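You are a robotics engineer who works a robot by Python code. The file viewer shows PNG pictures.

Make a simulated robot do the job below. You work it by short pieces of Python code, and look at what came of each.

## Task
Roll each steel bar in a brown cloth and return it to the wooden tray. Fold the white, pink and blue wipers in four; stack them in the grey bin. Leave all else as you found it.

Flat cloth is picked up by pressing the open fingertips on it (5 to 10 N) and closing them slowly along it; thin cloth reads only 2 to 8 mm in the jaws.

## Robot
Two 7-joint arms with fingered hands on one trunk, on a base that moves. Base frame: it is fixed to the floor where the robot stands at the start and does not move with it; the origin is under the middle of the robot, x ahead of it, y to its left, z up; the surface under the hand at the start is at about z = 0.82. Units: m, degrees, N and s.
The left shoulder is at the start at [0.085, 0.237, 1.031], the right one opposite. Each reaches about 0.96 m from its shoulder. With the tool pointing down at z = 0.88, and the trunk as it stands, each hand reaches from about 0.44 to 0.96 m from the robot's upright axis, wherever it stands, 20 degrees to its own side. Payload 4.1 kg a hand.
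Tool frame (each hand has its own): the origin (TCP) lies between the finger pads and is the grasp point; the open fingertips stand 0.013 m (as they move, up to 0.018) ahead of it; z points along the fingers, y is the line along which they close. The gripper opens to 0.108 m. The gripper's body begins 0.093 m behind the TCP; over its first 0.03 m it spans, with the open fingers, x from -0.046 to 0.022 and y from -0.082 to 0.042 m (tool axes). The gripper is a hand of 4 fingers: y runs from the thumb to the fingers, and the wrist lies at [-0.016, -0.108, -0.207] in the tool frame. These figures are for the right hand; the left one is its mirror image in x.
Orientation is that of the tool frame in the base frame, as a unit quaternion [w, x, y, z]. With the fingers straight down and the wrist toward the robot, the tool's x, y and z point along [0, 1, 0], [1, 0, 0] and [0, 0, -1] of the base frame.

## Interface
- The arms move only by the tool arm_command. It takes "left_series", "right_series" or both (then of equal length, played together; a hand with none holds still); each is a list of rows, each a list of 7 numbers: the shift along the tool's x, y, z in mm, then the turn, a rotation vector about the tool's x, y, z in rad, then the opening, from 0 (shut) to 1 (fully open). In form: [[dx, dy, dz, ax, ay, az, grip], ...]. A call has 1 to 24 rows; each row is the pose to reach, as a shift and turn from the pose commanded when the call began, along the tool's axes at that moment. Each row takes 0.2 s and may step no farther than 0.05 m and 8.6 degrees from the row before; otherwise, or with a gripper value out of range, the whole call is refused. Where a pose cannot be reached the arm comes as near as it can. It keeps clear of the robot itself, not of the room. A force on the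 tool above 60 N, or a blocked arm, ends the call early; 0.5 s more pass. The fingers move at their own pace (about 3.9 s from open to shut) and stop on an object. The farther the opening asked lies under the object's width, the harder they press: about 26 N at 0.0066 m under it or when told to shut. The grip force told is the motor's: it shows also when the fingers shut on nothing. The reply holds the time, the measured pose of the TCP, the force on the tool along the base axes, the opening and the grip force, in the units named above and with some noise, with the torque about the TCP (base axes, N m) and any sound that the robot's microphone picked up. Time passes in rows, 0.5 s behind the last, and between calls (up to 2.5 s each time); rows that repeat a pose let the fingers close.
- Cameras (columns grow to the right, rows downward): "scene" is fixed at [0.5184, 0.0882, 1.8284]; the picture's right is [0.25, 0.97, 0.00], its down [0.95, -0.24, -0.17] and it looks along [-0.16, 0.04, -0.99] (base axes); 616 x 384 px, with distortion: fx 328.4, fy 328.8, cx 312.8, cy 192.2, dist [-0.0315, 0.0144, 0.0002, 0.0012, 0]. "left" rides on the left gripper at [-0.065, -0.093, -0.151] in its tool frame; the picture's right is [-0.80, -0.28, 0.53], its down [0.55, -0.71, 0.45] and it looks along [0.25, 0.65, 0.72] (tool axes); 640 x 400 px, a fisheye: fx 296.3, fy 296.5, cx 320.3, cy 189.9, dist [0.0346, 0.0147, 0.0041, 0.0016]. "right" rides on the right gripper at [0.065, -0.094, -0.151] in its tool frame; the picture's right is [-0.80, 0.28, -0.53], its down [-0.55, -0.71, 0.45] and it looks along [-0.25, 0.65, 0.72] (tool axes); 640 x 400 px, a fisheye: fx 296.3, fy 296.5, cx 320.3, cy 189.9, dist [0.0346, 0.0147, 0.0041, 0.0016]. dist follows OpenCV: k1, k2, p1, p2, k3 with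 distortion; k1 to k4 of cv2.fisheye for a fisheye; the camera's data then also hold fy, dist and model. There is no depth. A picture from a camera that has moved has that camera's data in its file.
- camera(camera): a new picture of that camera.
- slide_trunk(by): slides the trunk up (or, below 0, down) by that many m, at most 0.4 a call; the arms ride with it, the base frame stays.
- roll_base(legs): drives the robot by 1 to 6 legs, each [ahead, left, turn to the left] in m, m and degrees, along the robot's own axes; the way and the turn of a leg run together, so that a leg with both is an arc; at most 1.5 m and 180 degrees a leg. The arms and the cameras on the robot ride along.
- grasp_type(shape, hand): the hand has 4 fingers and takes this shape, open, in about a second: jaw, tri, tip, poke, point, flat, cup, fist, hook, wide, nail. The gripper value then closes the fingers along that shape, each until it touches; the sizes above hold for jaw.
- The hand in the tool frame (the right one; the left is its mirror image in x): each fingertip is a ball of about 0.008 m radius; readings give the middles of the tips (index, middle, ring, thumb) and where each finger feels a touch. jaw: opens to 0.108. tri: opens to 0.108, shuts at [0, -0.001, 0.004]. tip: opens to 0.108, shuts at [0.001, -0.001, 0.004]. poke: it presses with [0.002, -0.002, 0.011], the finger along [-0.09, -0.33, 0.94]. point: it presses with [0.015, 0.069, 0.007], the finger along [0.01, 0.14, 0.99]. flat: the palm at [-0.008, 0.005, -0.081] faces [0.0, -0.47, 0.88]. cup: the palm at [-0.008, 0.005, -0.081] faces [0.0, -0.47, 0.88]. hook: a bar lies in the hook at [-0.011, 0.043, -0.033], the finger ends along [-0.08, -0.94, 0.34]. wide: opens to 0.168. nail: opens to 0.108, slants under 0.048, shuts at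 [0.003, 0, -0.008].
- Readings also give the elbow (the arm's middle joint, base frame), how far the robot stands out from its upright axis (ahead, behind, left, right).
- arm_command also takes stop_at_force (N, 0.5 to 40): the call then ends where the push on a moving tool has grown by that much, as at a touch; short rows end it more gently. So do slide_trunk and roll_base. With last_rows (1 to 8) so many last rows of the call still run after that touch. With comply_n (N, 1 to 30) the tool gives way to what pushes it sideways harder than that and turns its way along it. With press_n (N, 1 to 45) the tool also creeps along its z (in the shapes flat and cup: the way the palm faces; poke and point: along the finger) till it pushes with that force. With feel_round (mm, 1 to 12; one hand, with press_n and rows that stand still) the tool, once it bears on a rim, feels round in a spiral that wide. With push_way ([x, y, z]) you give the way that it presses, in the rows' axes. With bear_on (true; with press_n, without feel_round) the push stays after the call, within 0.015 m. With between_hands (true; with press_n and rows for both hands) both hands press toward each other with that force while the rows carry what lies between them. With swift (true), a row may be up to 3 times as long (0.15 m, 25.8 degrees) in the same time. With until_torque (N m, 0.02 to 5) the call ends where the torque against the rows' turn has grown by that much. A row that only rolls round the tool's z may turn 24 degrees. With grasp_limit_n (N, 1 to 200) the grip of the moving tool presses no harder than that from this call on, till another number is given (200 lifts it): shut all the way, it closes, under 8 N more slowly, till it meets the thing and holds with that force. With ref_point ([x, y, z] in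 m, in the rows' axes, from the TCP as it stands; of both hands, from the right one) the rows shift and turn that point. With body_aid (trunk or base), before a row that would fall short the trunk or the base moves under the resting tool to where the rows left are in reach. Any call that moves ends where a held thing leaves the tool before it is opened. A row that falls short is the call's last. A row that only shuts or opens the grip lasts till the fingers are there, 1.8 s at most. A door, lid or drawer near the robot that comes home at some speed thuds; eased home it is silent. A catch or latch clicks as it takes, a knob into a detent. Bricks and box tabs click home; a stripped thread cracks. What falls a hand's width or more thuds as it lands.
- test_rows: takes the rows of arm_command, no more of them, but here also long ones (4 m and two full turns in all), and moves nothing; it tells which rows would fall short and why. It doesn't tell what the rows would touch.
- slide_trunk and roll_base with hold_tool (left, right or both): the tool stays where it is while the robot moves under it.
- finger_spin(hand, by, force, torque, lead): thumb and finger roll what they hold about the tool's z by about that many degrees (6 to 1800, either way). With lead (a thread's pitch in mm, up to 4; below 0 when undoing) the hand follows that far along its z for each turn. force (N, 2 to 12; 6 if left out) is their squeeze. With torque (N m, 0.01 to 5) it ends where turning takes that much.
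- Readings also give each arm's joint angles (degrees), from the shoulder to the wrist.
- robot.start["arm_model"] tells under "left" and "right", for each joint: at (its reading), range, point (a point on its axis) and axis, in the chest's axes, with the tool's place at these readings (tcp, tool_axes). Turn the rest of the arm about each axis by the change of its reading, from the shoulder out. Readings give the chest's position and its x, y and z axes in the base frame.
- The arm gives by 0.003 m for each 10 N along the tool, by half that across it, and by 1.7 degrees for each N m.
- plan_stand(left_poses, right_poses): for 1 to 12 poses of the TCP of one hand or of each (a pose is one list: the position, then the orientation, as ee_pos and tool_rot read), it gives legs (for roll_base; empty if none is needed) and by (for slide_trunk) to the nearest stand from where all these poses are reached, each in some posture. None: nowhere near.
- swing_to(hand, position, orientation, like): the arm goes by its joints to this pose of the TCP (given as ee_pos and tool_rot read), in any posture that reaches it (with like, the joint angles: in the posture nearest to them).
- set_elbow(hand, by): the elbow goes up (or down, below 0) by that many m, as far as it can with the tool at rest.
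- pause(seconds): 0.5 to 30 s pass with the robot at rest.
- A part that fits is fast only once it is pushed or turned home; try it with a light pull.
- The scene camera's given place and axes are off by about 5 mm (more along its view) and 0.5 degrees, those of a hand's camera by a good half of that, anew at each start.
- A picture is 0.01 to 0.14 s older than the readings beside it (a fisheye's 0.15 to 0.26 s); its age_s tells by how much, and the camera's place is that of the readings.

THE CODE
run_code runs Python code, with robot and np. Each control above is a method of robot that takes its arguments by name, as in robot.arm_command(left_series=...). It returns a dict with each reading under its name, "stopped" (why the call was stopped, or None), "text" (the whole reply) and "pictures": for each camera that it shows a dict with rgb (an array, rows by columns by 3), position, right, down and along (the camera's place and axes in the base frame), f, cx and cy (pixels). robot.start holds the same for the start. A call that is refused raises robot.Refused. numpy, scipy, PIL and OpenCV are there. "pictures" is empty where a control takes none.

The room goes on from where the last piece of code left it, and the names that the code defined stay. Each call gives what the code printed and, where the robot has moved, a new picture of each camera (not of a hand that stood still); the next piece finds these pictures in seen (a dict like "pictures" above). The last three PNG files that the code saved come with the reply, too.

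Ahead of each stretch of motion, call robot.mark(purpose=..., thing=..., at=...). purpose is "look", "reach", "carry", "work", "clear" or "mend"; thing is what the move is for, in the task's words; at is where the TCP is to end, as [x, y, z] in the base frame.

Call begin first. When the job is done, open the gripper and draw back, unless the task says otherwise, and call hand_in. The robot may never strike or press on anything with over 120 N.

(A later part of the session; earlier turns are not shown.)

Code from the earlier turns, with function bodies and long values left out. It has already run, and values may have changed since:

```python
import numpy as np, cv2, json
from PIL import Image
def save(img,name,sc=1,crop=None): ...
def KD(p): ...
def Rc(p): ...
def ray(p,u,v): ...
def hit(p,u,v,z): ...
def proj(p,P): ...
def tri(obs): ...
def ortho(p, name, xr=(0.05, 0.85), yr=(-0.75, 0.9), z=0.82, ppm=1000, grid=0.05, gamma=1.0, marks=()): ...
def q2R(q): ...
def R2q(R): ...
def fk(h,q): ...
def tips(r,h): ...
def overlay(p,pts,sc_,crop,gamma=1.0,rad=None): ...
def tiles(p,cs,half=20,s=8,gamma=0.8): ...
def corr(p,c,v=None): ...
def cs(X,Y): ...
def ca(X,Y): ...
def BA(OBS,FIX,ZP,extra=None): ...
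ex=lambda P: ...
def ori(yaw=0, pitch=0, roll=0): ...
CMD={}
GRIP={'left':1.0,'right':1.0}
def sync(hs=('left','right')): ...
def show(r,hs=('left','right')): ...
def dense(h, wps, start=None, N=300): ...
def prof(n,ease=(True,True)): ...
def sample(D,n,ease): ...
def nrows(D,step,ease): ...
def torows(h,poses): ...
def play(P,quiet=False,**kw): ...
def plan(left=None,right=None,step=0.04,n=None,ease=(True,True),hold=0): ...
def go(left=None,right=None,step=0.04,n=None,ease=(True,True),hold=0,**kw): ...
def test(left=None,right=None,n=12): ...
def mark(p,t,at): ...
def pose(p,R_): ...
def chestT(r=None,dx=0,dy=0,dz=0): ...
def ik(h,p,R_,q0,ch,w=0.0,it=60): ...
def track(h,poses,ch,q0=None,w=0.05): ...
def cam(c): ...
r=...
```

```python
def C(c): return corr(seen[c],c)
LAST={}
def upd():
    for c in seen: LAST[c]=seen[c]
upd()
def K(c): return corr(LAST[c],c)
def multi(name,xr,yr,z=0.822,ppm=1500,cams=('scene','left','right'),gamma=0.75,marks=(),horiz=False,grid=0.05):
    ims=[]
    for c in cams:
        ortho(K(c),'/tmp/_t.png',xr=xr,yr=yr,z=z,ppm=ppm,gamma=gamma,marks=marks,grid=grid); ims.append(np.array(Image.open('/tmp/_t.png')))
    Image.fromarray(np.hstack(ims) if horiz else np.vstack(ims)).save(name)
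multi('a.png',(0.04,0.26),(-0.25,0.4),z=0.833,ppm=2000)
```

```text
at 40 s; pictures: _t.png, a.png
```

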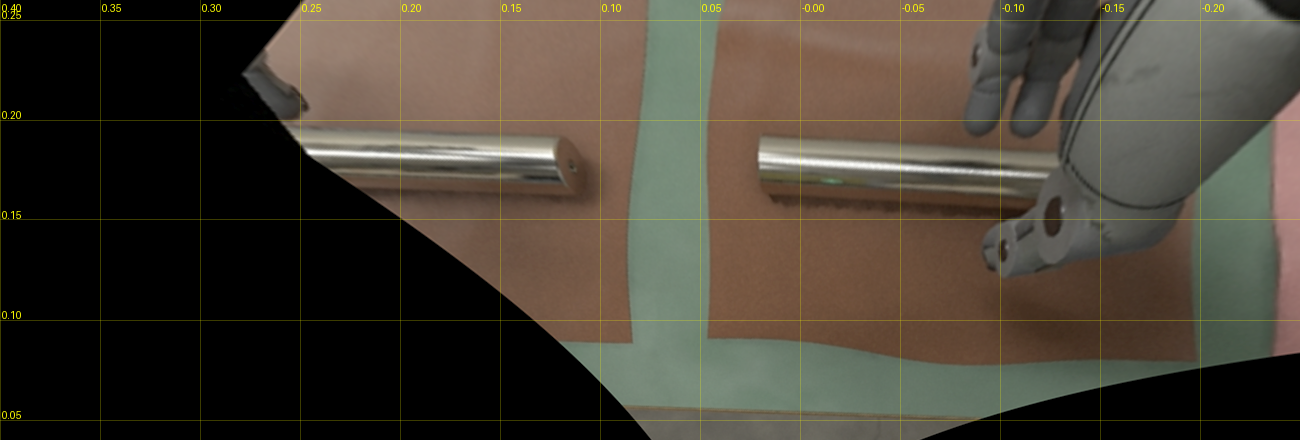

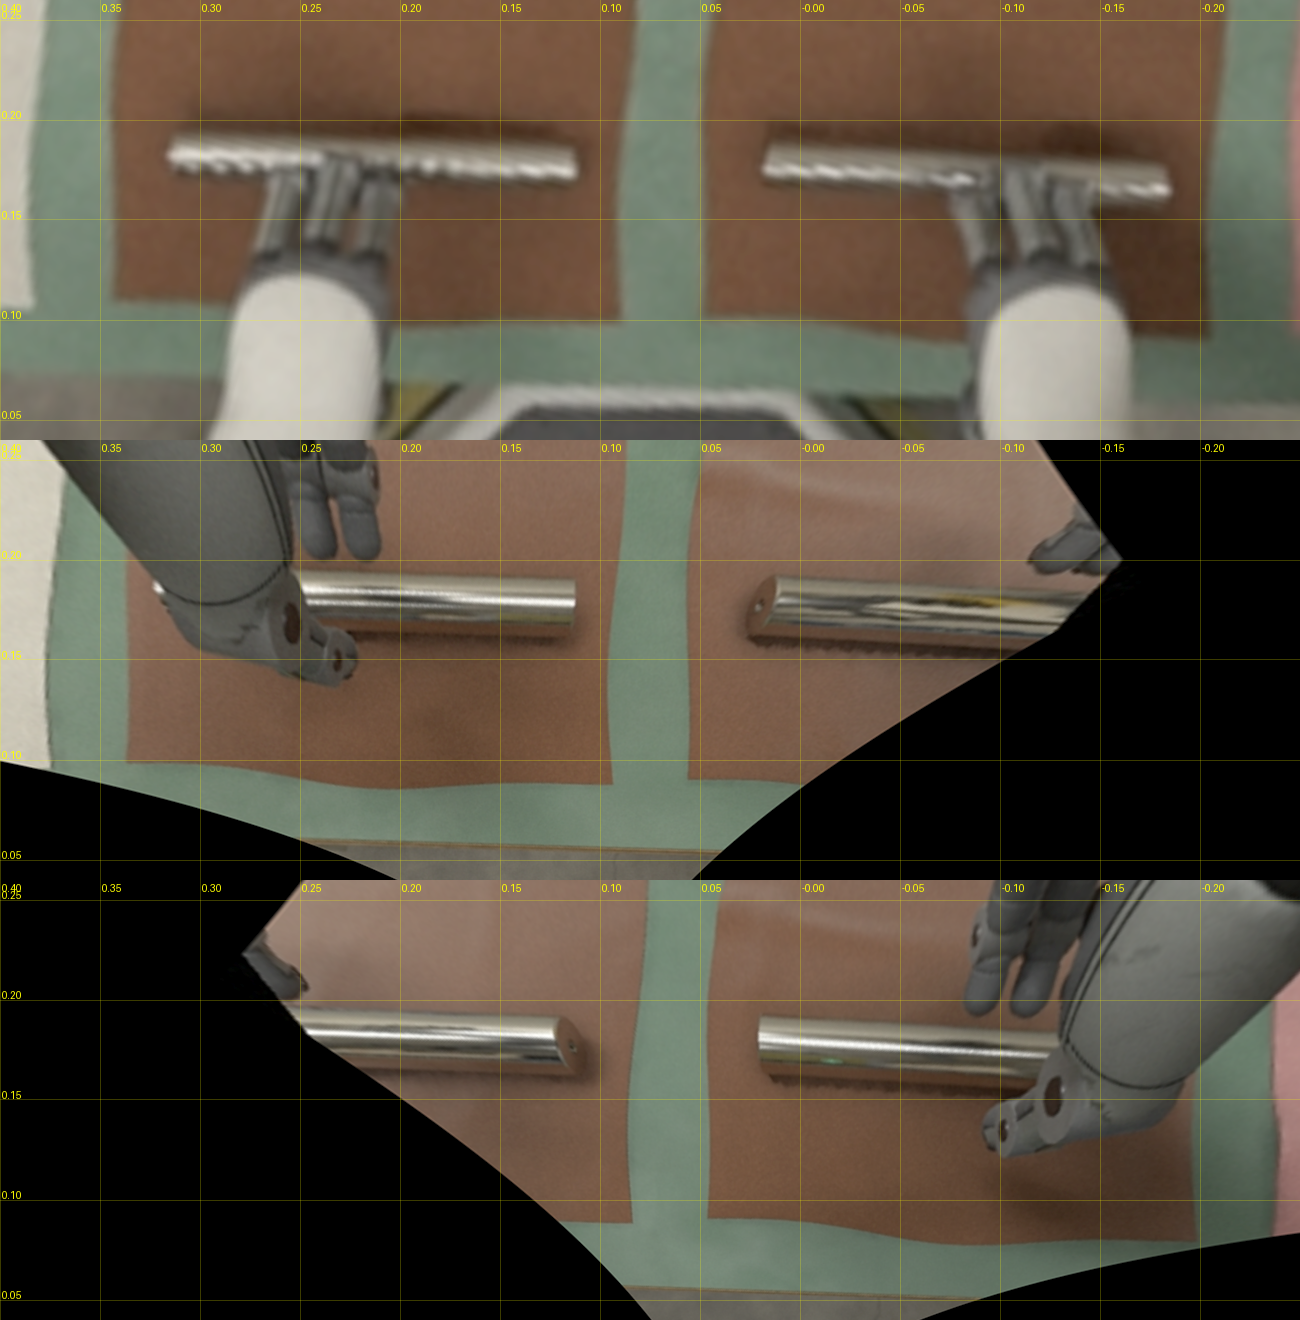

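```python
import io
def orthoI(p,**kw):
    b=io.BytesIO(); b.name='x.png'; ortho(p,b,**kw); b.seek(0); return np.array(Image.open(b))
def multi(name,xr,yr,z=0.822,ppm=1500,cams=('scene','left','right'),gamma=0.75,marks=(),horiz=False,grid=0.05):
    ims=[orthoI(K(c),xr=xr,yr=yr,z=z,ppm=ppm,gamma=gamma,marks=marks,grid=grid) for c in cams]
    Image.fromarray(np.hstack(ims) if horiz else np.vstack(ims)).save(name)
def pinch_rows(h,shift,pre=3,rate=0.005,post=3):
    # press, then close slowly while the hand shifts by 'shift' (base frame)
    p,R_=CMD[h]; g0=GRIP[h]; w0=g0*0.108
    ws=list(np.arange(w0-rate,0.0125,-rate))+[0.0]*3
    rows=[(p,R_,g0)]*pre; n=len(ws)
    for i,w in enumerate(ws): rows.append((p+np.array(shift)*min(1,(i+1)*rate/w0),R_,w/0.108))
    return rows+[(p+np.array(shift),R_,0.0)]*post
mark('reach','brown cloth edge',(0.1235,0.211,0.835))
r=go(left=[((0.126,0.211,0.862),),((0.1235,0.211,0.837),)],n=5,quiet=True)
mark('work','brown cloth edge',(0.139,0.21,0.834))
r=play({'left':pinch_rows('left',(0.015,-0.0006,0),pre=4)},press_n=7)
print(r['left_fingertips'])
```

```text
t 45.2 stopped: None | base [-0.4643, 0.0669, -0.4] chest z 1.0254
  left [0.1385, 0.2102, 0.8328] yaw/pitch/roll [-2.3  2.7 -0.2] F [0.5, 0.7, 3.2] T [-0.26, 0.02, -0.13] w 0.0 gf 26.1 elb [-0.085, 0.544, 0.943] q [57.4, 53.1, -55.0, 131.7, 40.3, -93.6, 78.9]
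  * left_mean force [-1.47, 1.3, 6.18]
  * right_mean force [-0.79, -0.4, -1.09]
  * left joints allow a turn about the tool's z of [250.0, -80.0]
[[-0.009, 0.0057, 0.0055], [0.0092, -0.0025, 0.0032], [0.0277, -0.0002, -0.0001], [-0.0027, -0.0013, 0.0027]]
at 45 s; pictures: scene, left
```

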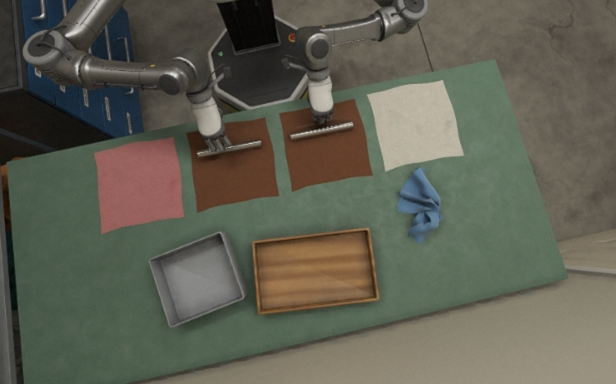

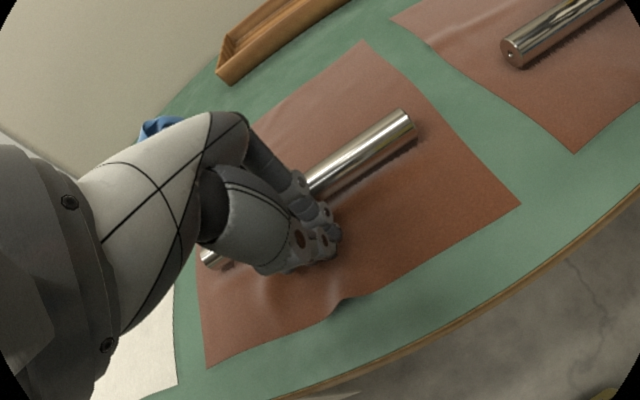

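```python
upd()
print(r['text'])
Image.fromarray(overlay(K('left'),tips(r,'left'),4,(170,130,450,390),0.7,0.008)).save('a.png')
LAST['right']=cam('right')
multi('b.png',(0.04,0.26),(0.0,0.4),z=0.822,ppm=2000)
```

```text
t: 45.2
left_ee_pos: [0.1385, 0.2102, 0.8328]
left_tool_rot: [0.018, 0.721, 0.693, 0.015]
left_contact_force: [0.5, 0.7, 3.2]
left_mean force: [-1.47, 1.3, 6.18]
left_torque: [-0.26, 0.02, -0.13]
left_gripper_width: 0.0
left_gripper_force: 26.1
left_shape: jaw
left_fingertips: [[-0.009, 0.0057, 0.0055], [0.0092, -0.0025, 0.0032], [0.0277, -0.0002, -0.0001], [-0.0027, -0.0013, 0.0027]]
left_joint angles: [57.4, 53.1, -55.0, 131.7, 40.3, -93.6, 78.9]
left_elbow: [-0.085, 0.544, 0.943]
right_ee_pos: [0.1446, -0.0822, 0.8759]
right_tool_rot: [0.017, 0.719, 0.695, 0.015]
right_contact_force: [-1.1, -0.2, -1.1]
right_mean force: [-0.79, -0.4, -1.09]
right_torque: [0.31, -0.17, -0.25]
right_gripper_width: 0.0341
right_gripper_force: 0.0
right_shape: jaw
right_fingertips: [[0.0097, 0.0247, 0.0054], [-0.0098, 0.0252, 0.0038], [-0.0273, 0.0258, 0.0001], [-0.0013, -0.0263, 0.0034]]
right_joint angles: [80.7, 60.6, -62.9, 112.1, -119.5, 82.0, -109.0]
right_elbow: [-0.082, -0.41, 1.082]
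left joints allow a turn about the tool's z of: [250.0, -80.0]
trunk travel left (down, up): [-0.532, 0.408]
robot x, y, heading: [-0.4643, 0.0669, -0.4]
stands out: [0.67, 0.29, 0.55, 0.54]
chest position: [-0.4593, 0.0704, 1.0254]
chest axes: [[0.9999, -0.0117, -0.0038], [0.0117, 0.9999, 0.0002], [0.0038, -0.0002, 1.0]]
at 45 s; pictures: a.png, b.png
```

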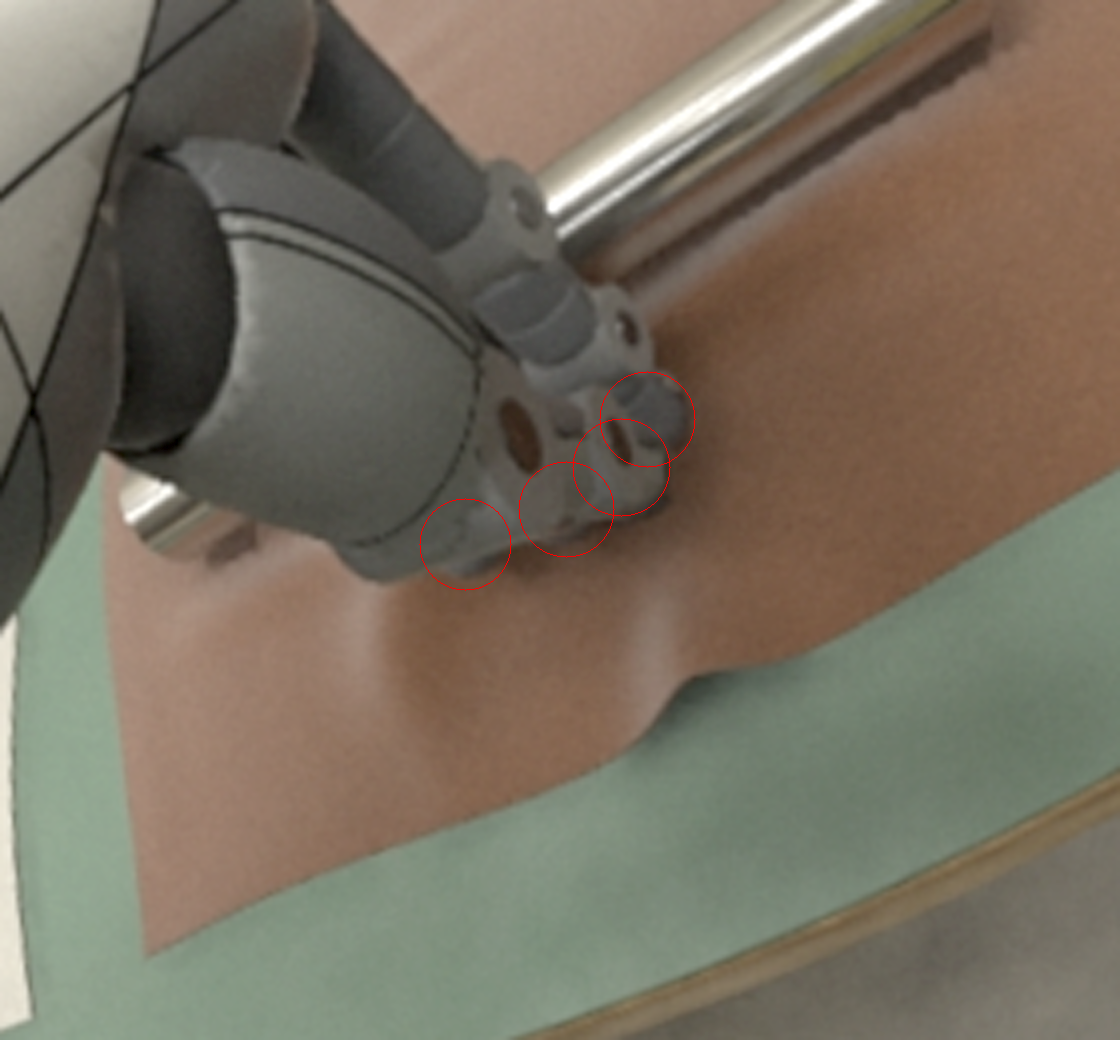

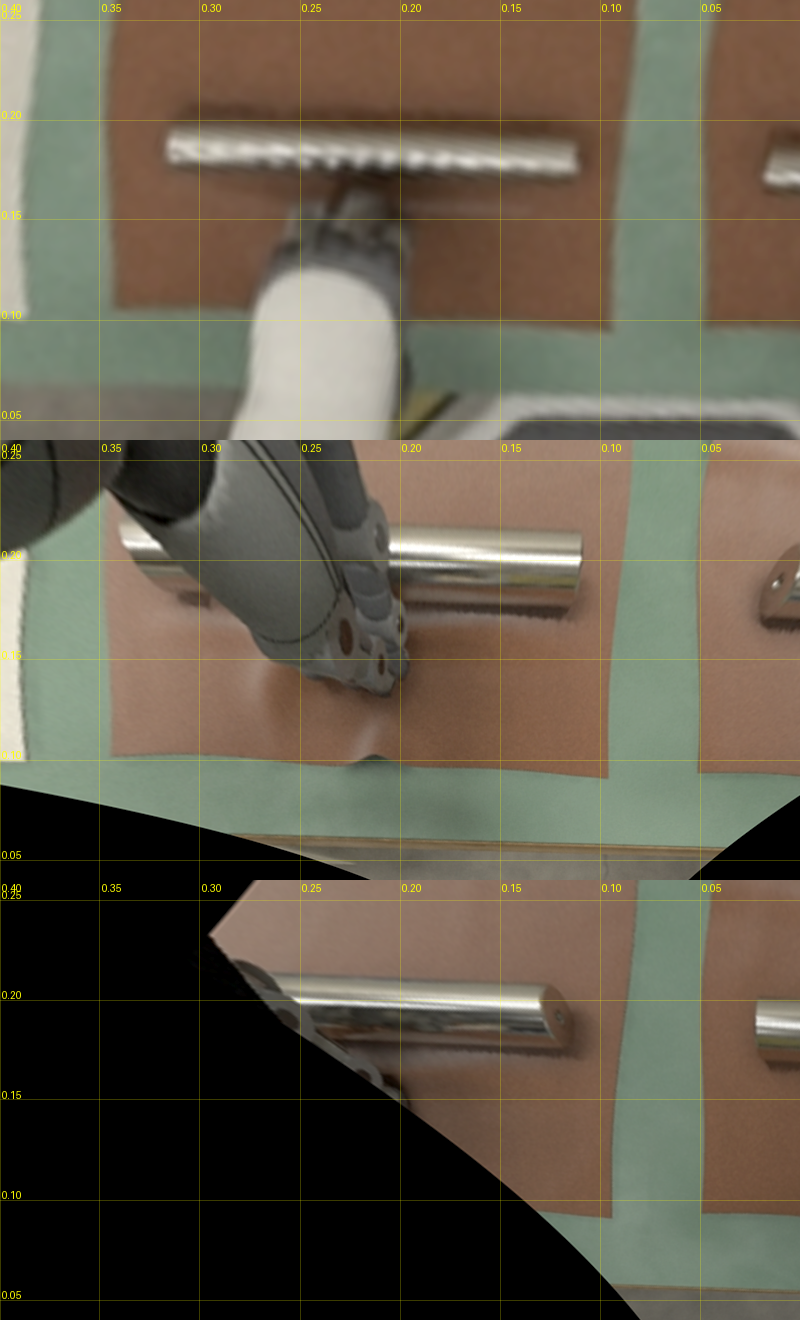

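```python
mark('work','brown cloth edge',(0.143,0.21,0.856))
r=go(left=[((0.143,0.210,0.856),)],n=4)
print(r['left_fingertips'])
```

```text
t 46.6 stopped: None | base [-0.4643, 0.0669, -0.4] chest z 1.0255
  left [0.1429, 0.2098, 0.8544] yaw/pitch/roll [-2.3  2.8 -0.2] F [1.2, 0.6, 0.3] T [-0.08, 0.2, -0.06] w 0.0 gf 5.6 elb [-0.08, 0.542, 0.956] q [59.6, 53.3, -53.3, 131.4, 43.4, -94.9, 78.3]
  * left joints allow a turn about the tool's z of [250.0, -90.0]
[[-0.0083, 0.0075, 0.0057], [0.01, -0.0016, 0.001], [0.0287, 0.0044, 0.0], [-0.0027, -0.0013, 0.0027]]
at 47 s; pictures: scene, left
```

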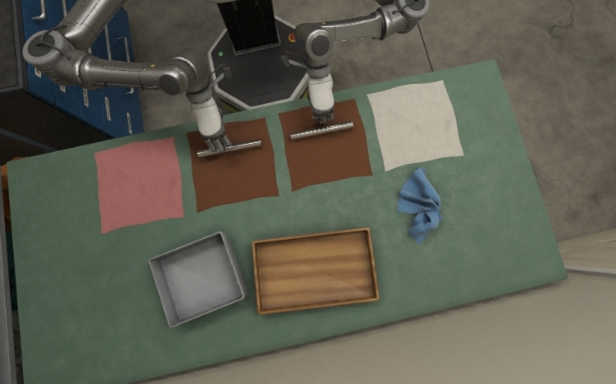

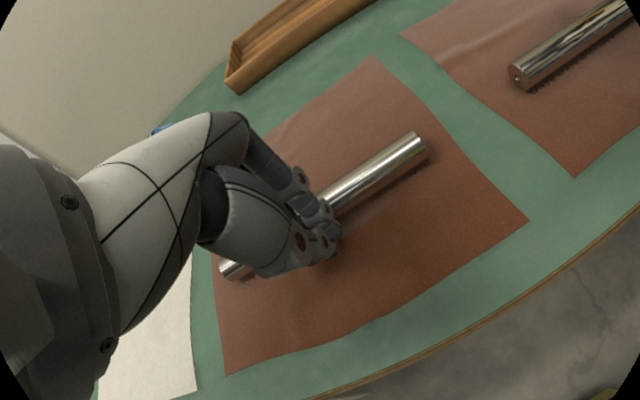

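```python
upd()
print(hit(K('left'),372,322,0.821),hit(K('left'),355,331,0.821))
mark('mend','brown cloth edge',(0.127,0.211,0.836))
r=go(left=[((0.127,0.211,0.85),ori(-2.3,8),0.39)],n=4,hold=2,quiet=True)
r=go(left=[((0.127,0.211,0.838),)],n=2,quiet=True)
r=go(left=[(None,)],n=1,hold=3,press_n=8)
print(r['left_fingertips'])
p,R_=CMD['left']
rows=[(p+np.array([0.008,-0.0003,-0.0016])*s,R_,(0.042-0.021*s)/0.108) for s in np.linspace(0,1,7)[1:]]
r=play({'left':rows},press_n=8)
print(r['left_fingertips'])
```

```text
[0.09205594 0.20810388 0.821     ] [0.09208133 0.22126447 0.821     ]
t 50.5 stopped: None | base [-0.4643, 0.0669, -0.4] chest z 1.0255
  left [0.1265, 0.2114, 0.8369] yaw/pitch/roll [-2.3  7.7  0.2] F [1.6, 2.4, 7.3] T [-0.19, 0.56, -0.1] w 0.0424 gf 0.1 elb [-0.093, 0.55, 0.935] q [55.6, 53.6, -56.2, 135.9, 33.4, -94.8, 80.8]
  * left_mean force [1.32, 2.36, 7.31]
  * left_touch [None, None, None, [-0.0009, -0.0318, 0.0127]]
  * right_mean force [-0.54, -0.31, -1.18]
  * left joints allow a turn about the tool's z of [260.0, -80.0]
[[-0.0084, 0.0278, 0.0043], [0.0101, 0.0293, 0.0046], [0.0279, 0.0295, -0.0002], [0.0026, -0.0296, 0.0027]]
t 52.2 stopped: None | base [-0.4642, 0.0669, -0.4] chest z 1.0256
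  left [0.1361, 0.2102, 0.8322] yaw/pitch/roll [-2.2  8.1  0.2] F [2.6, 0.1, 9.6] T [-0.19, 0.26, 0.03] w 0.0198 gf 0.1 elb [-0.092, 0.548, 0.932] q [55.3, 53.1, -56.6, 134.2, 32.2, -93.6, 80.2]
  * left_touch [None, None, None, [-0.0045, -0.0121, 0.0113]]
  * left joints allow a turn about the tool's z of [260.0, -80.0]
[[-0.0082, 0.0174, 0.0045], [0.0092, 0.0181, 0.0036], [0.0275, 0.0172, -0.0003], [-0.0004, -0.0109, 0.0006]]
at 52 s; pictures: scene, left
```

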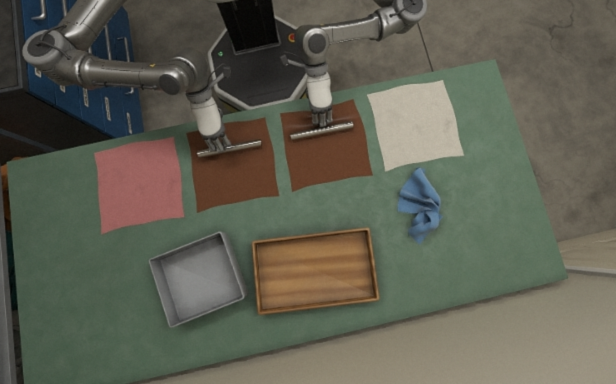

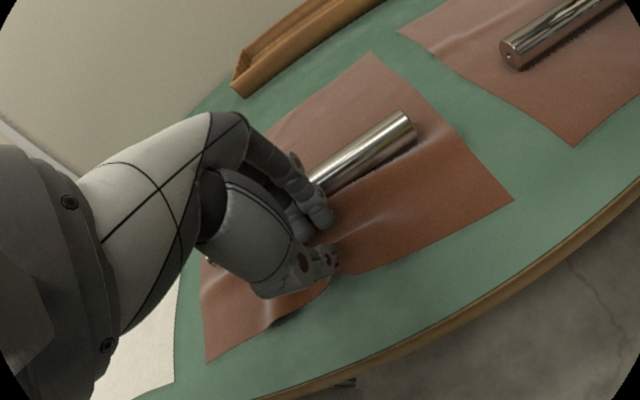

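```python
upd();LAST['right']=cam('right')
Image.fromarray(overlay(K('left'),tips(r,'left'),4,(170,130,450,390),0.7,0.008)).save('a.png')
Image.fromarray(overlay(K('right'),tips(r,'left'),4,(0,0,200,250),0.7,0.008)).save('b.png')
print(tips(r,'left'))
```

```text
[[0.15363576 0.20133149 0.83017596]
 [0.15486371 0.2186946  0.83121259]
 [0.15412012 0.23702605 0.83499611]
 [0.12538621 0.21021359 0.83006819]]
at 52 s; pictures: a.png, b.png
```

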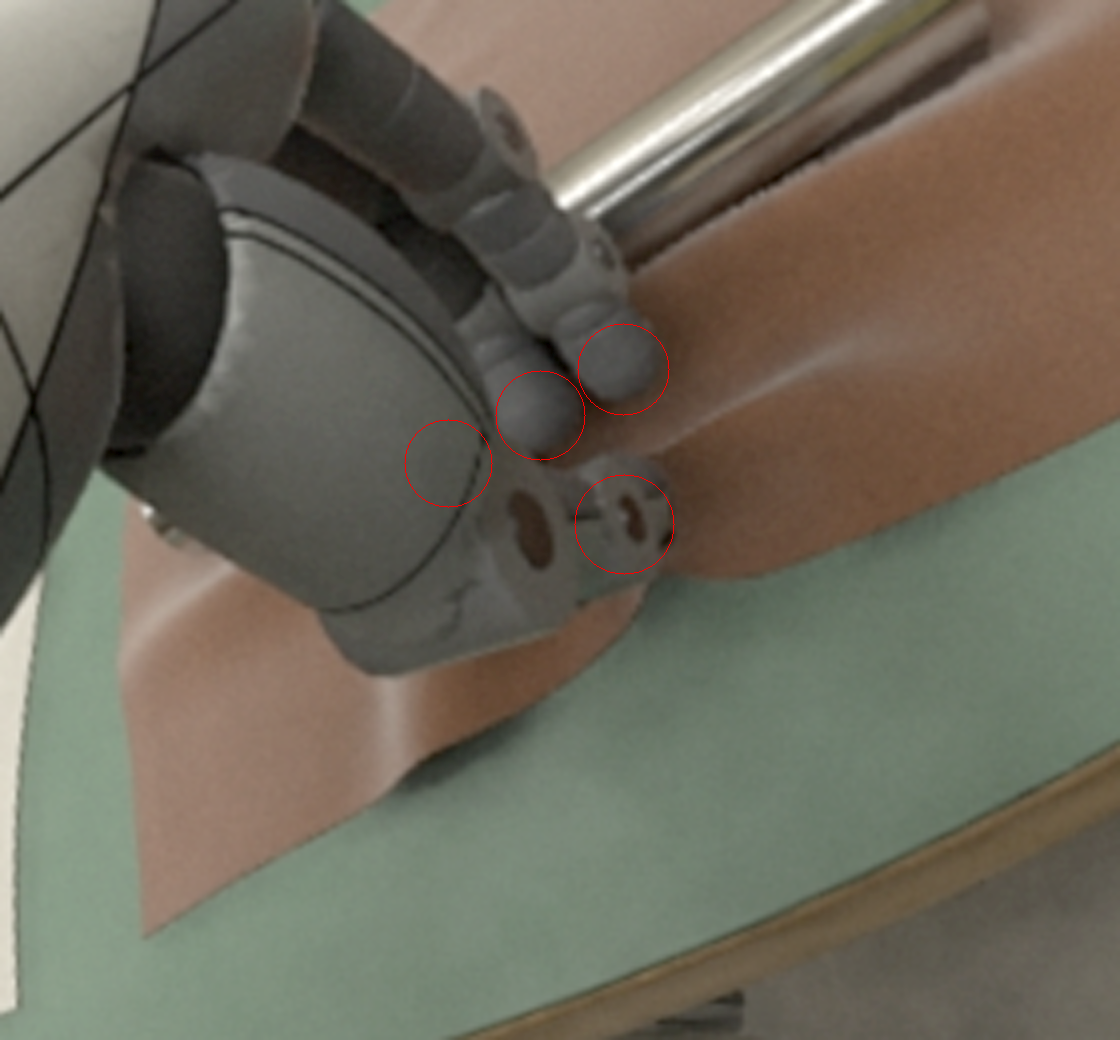

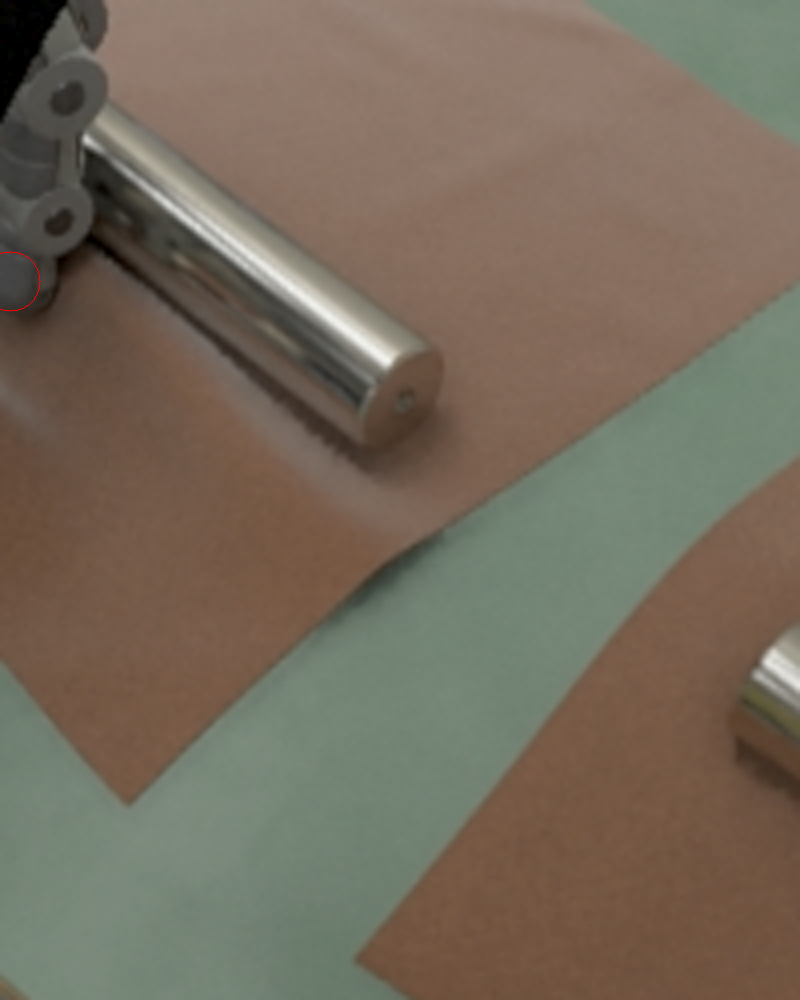

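```python
p,R_=CMD['left']
rows=[(p+np.array([0.002,0,-0.0004]),R_,0.135),(p+np.array([0.004,0,-0.0008]),R_,0.0),(p+np.array([0.005,0,-0.001]),R_,0.0)]
rows+=[rows[-1]]*3
r=play({'left':rows},press_n=7)
print(r['left_fingertips'])
mark('work','brown cloth edge',(0.148,0.21,0.856))
r=go(left=[((0.147,0.210,0.856),)],n=4)
print(r['left_fingertips'])
```

```text
t 54.1 stopped: None | base [-0.4642, 0.0669, -0.4] chest z 1.0256
  left [0.1406, 0.2106, 0.8306] yaw/pitch/roll [-2.3  8.2  0.1] F [1.1, 1.6, 9.3] T [-0.18, 0.16, -0.13] w 0.0056 gf 25.5 elb [-0.092, 0.547, 0.931] q [55.2, 53.0, -56.6, 133.3, 31.9, -92.8, 79.7]
  * left_mean force [0.48, 1.18, 7.08]
  * right_mean force [-0.57, -0.33, -0.45]
  * left joints allow a turn about the tool's z of [250.0, -80.0]
[[-0.0099, 0.0083, 0.0029], [0.0104, 0.0081, 0.0026], [0.0278, 0.0055, 0.0013], [-0.0018, -0.0006, 0.0]]
t 55.8 stopped: None | base [-0.4643, 0.0669, -0.4] chest z 1.0255
  left [0.1472, 0.2104, 0.8536] yaw/pitch/roll [-2.3  7.9  0.2] F [0.5, 1.2, 0.3] T [-0.21, 0.14, -0.31] w 0.0 gf 25.9 elb [-0.085, 0.544, 0.945] q [57.7, 53.1, -54.6, 132.8, 35.8, -94.1, 78.7]
  * left joints allow a turn about the tool's z of [250.0, -80.0]
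[[-0.0123, 0.0078, 0.0047], [0.0112, 0.0059, 0.0033], [0.0278, 0.0017, 0.0004], [-0.0035, 0.0054, -0.0018]]
at 56 s; pictures: scene, left
```

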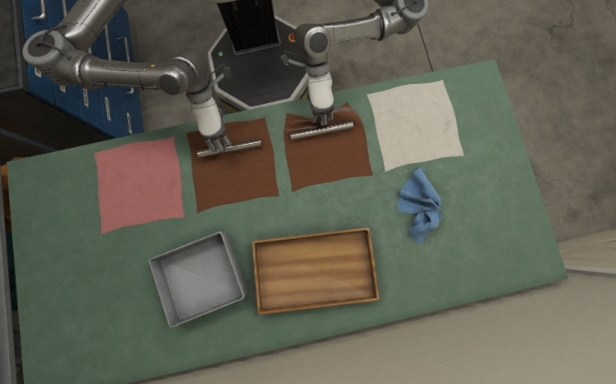

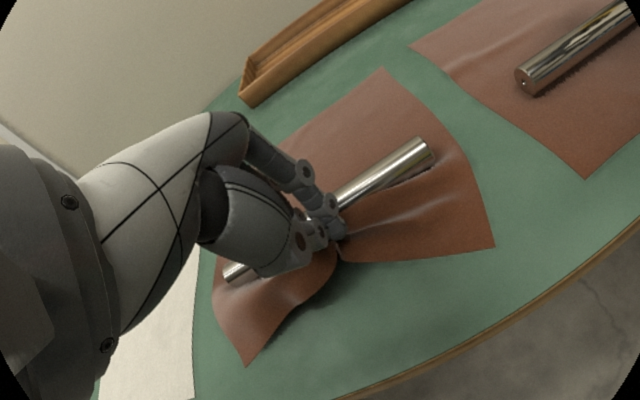

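```python
mark('work','brown cloth edge over the bar',(0.215,0.208,0.864))
r=go(left=[((0.163,0.210,0.872),ori(-2.3,4)),((0.188,0.209,0.870),ori(-2.3,0)),((0.215,0.208,0.864),ori(-2.3,-4))],step=0.012)
print(r['left_fingertips'])
```

```text
t 58.5 stopped: None | base [-0.4643, 0.0669, -0.4] chest z 1.0255
  left [0.2155, 0.208, 0.8613] yaw/pitch/roll [-2.3 -3.9 -0.1] F [0.8, -0.1, 1.0] T [-0.05, 0.11, 0.02] w 0.0 gf 26.0 elb [-0.051, 0.507, 0.971] q [65.2, 48.3, -51.8, 113.1, 52.2, -91.8, 67.7]
  * left joints allow a turn about the tool's z of [160.0, -150.0]
[[-0.0142, 0.0046, 0.0036], [0.0104, -0.0019, 0.0005], [0.0276, 0.0002, 0.0001], [-0.0057, 0.01, -0.0029]]
at 59 s; pictures: scene, left
```

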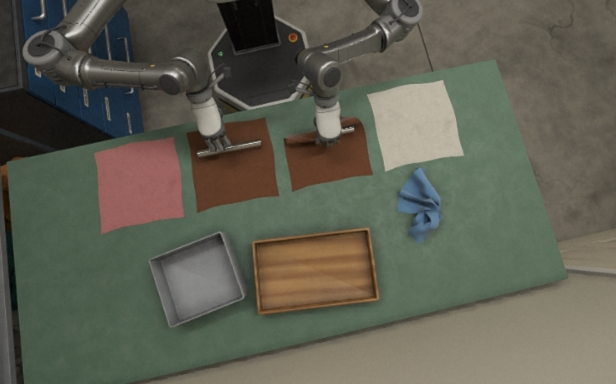

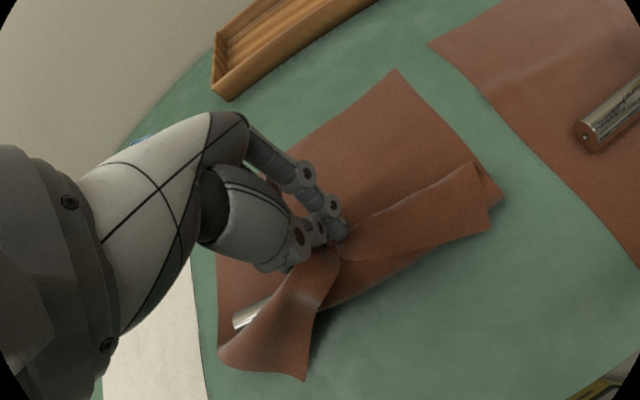

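```python
upd();LAST['right']=cam('right')
Image.fromarray(overlay(K('left'),[],3,(180,50,540,400),0.7)).save('a.png')
Image.fromarray(overlay(K('right'),[],4,(0,0,240,220),0.7)).save('b.png')
multi('c.png',(0.08,0.38),(0.0,0.4),z=0.835,ppm=2000,cams=('scene','left'),horiz=True)
```

```text
at 59 s; pictures: a.png, b.png, c.png
```

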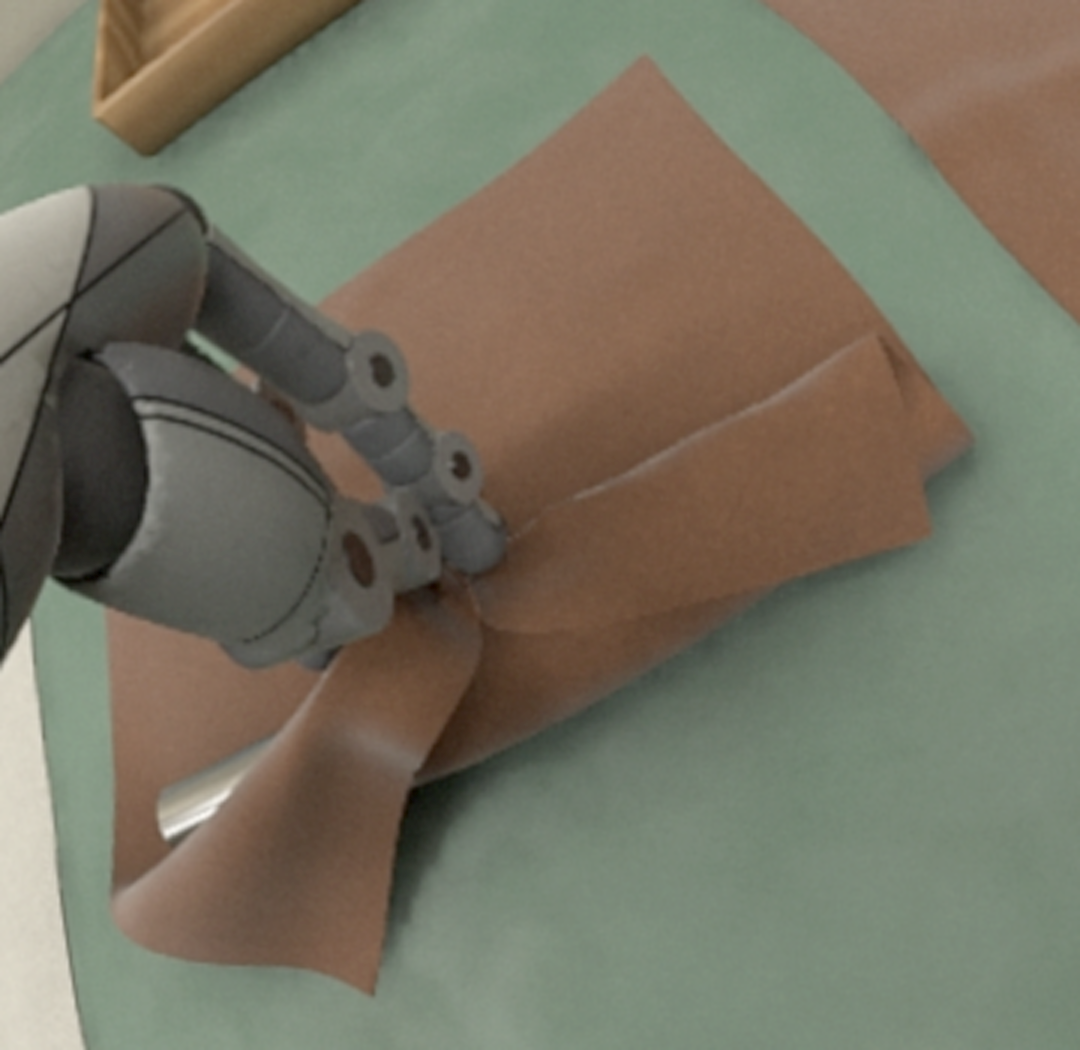

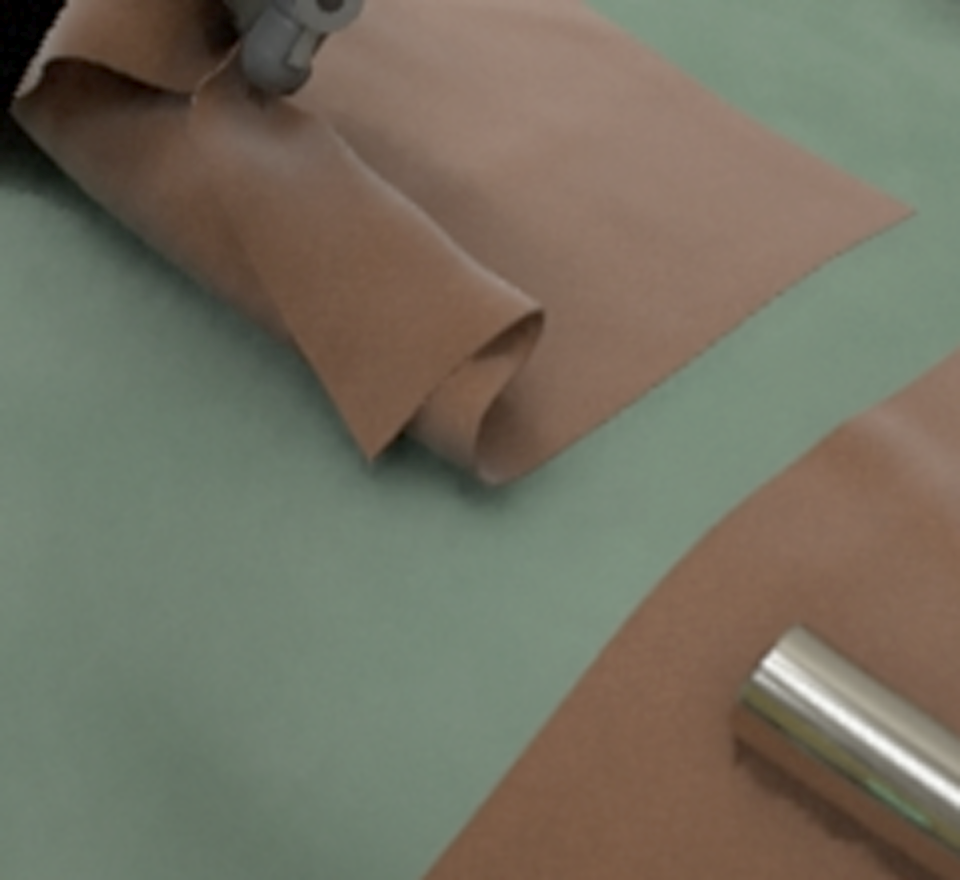

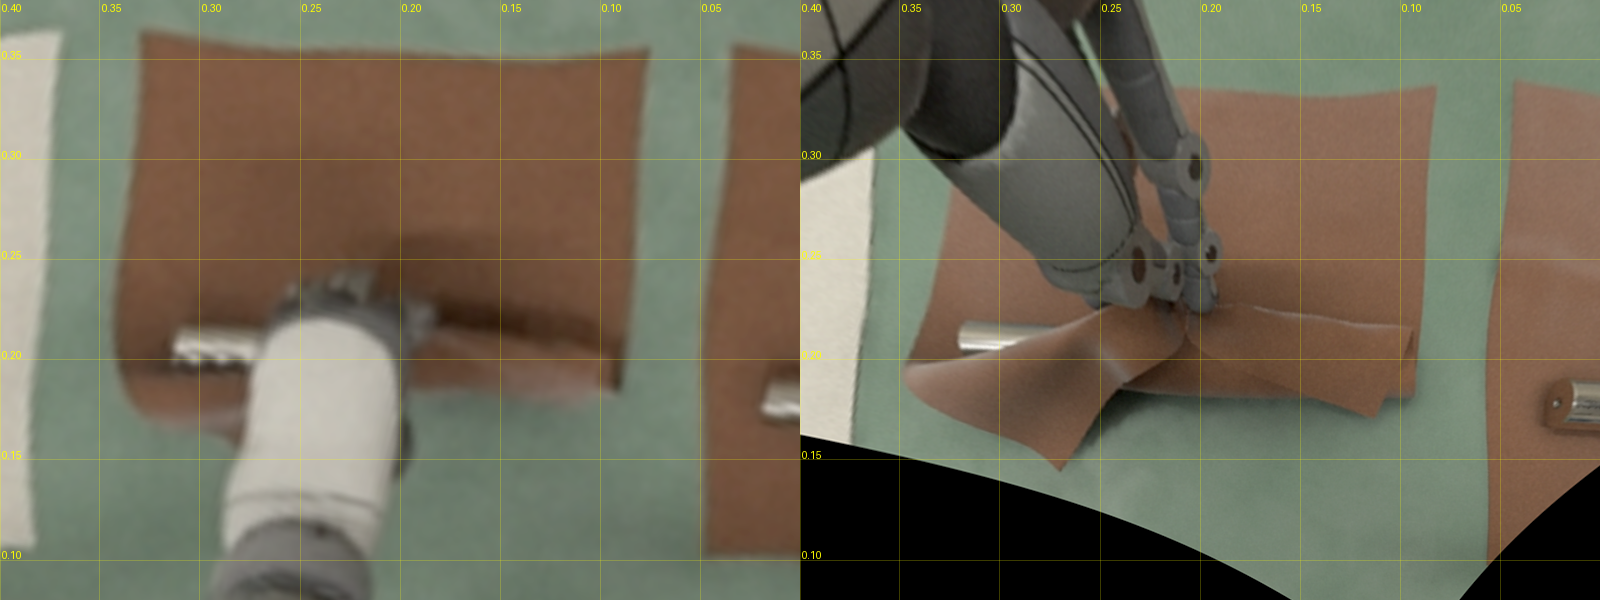

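```python
mark('mend','brown cloth edge',(0.113,0.211,0.84))
r=go(left=[((0.185,0.209,0.868),ori(-2.3,0)),((0.150,0.210,0.860),ori(-2.3,4)),((0.113,0.211,0.840),ori(-2.3,6))],step=0.018)
```

```text
t 60.6 stopped: None | base [-0.4643, 0.0669, -0.4] chest z 1.0244
  left [0.1134, 0.2113, 0.8368] yaw/pitch/roll [-2.3  6.   0.1] F [1.2, 1.0, 0.9] T [-0.1, 0.28, -0.15] w 0.0 gf 26.1 elb [-0.093, 0.55, 0.934] q [55.5, 53.7, -55.2, 137.7, 35.7, -96.9, 81.5]
  * left joints allow a turn about the tool's z of [260.0, -70.0]
at 61 s; pictures: scene, left
```

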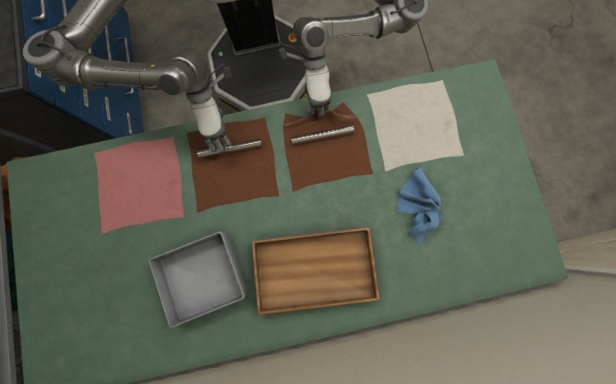

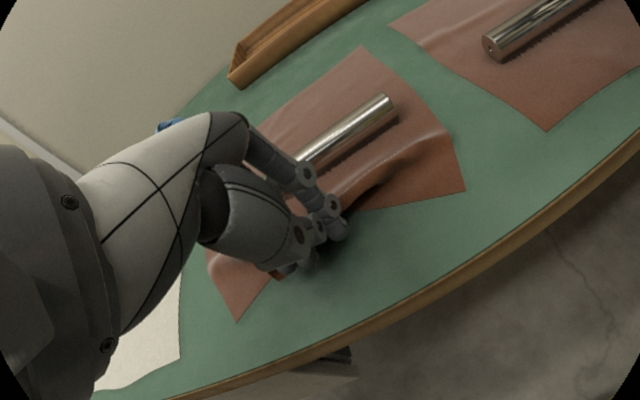

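```python
r=go(left=[((0.106,0.2115,0.838),)],n=2,quiet=True)
mark('clear','brown cloth edge',(0.11,0.27,0.875))
r=go(left=[(None,None,0.3)],n=1,quiet=True)
r=go(left=[((0.105,0.215,0.86),None,0.39),((0.115,0.30,0.88),ori(-2.3,6),0.39)],n=6)
```

```text
t 65.3 stopped: None | base [-0.4643, 0.0669, -0.4] chest z 1.0244
  left [0.1148, 0.3, 0.8792] yaw/pitch/roll [-2.2  5.8  0.1] F [0.7, 0.5, -0.7] T [-0.13, 0.08, -0.03] w 0.0416 gf 0.0 elb [-0.155, 0.617, 0.976] q [50.6, 67.9, -43.0, 139.6, 46.3, -88.9, 73.5]
  * left joints allow a turn about the tool's z of [250.0, -90.0]
at 65 s; pictures: scene, left
```

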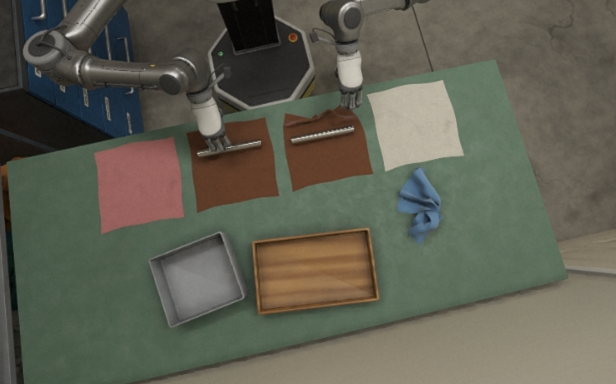

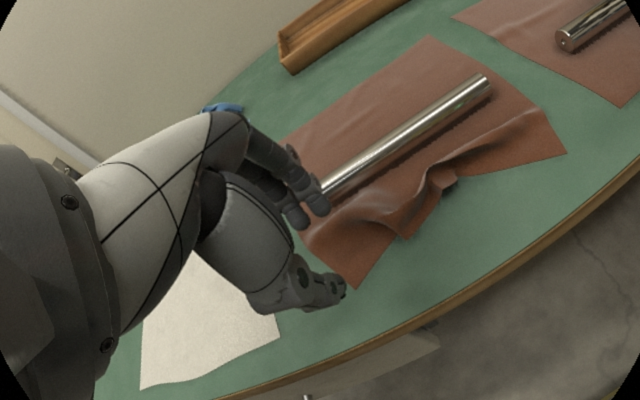

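```python
upd();LAST['right']=cam('right')
Image.fromarray(overlay(K('left'),[],4,(280,40,600,320),0.7)).save('a.png')
multi('c.png',(0.05,0.25),(0.03,0.4),z=0.821,ppm=2500,grid=0.02)
```

```text
at 65 s; pictures: a.png, c.png
```

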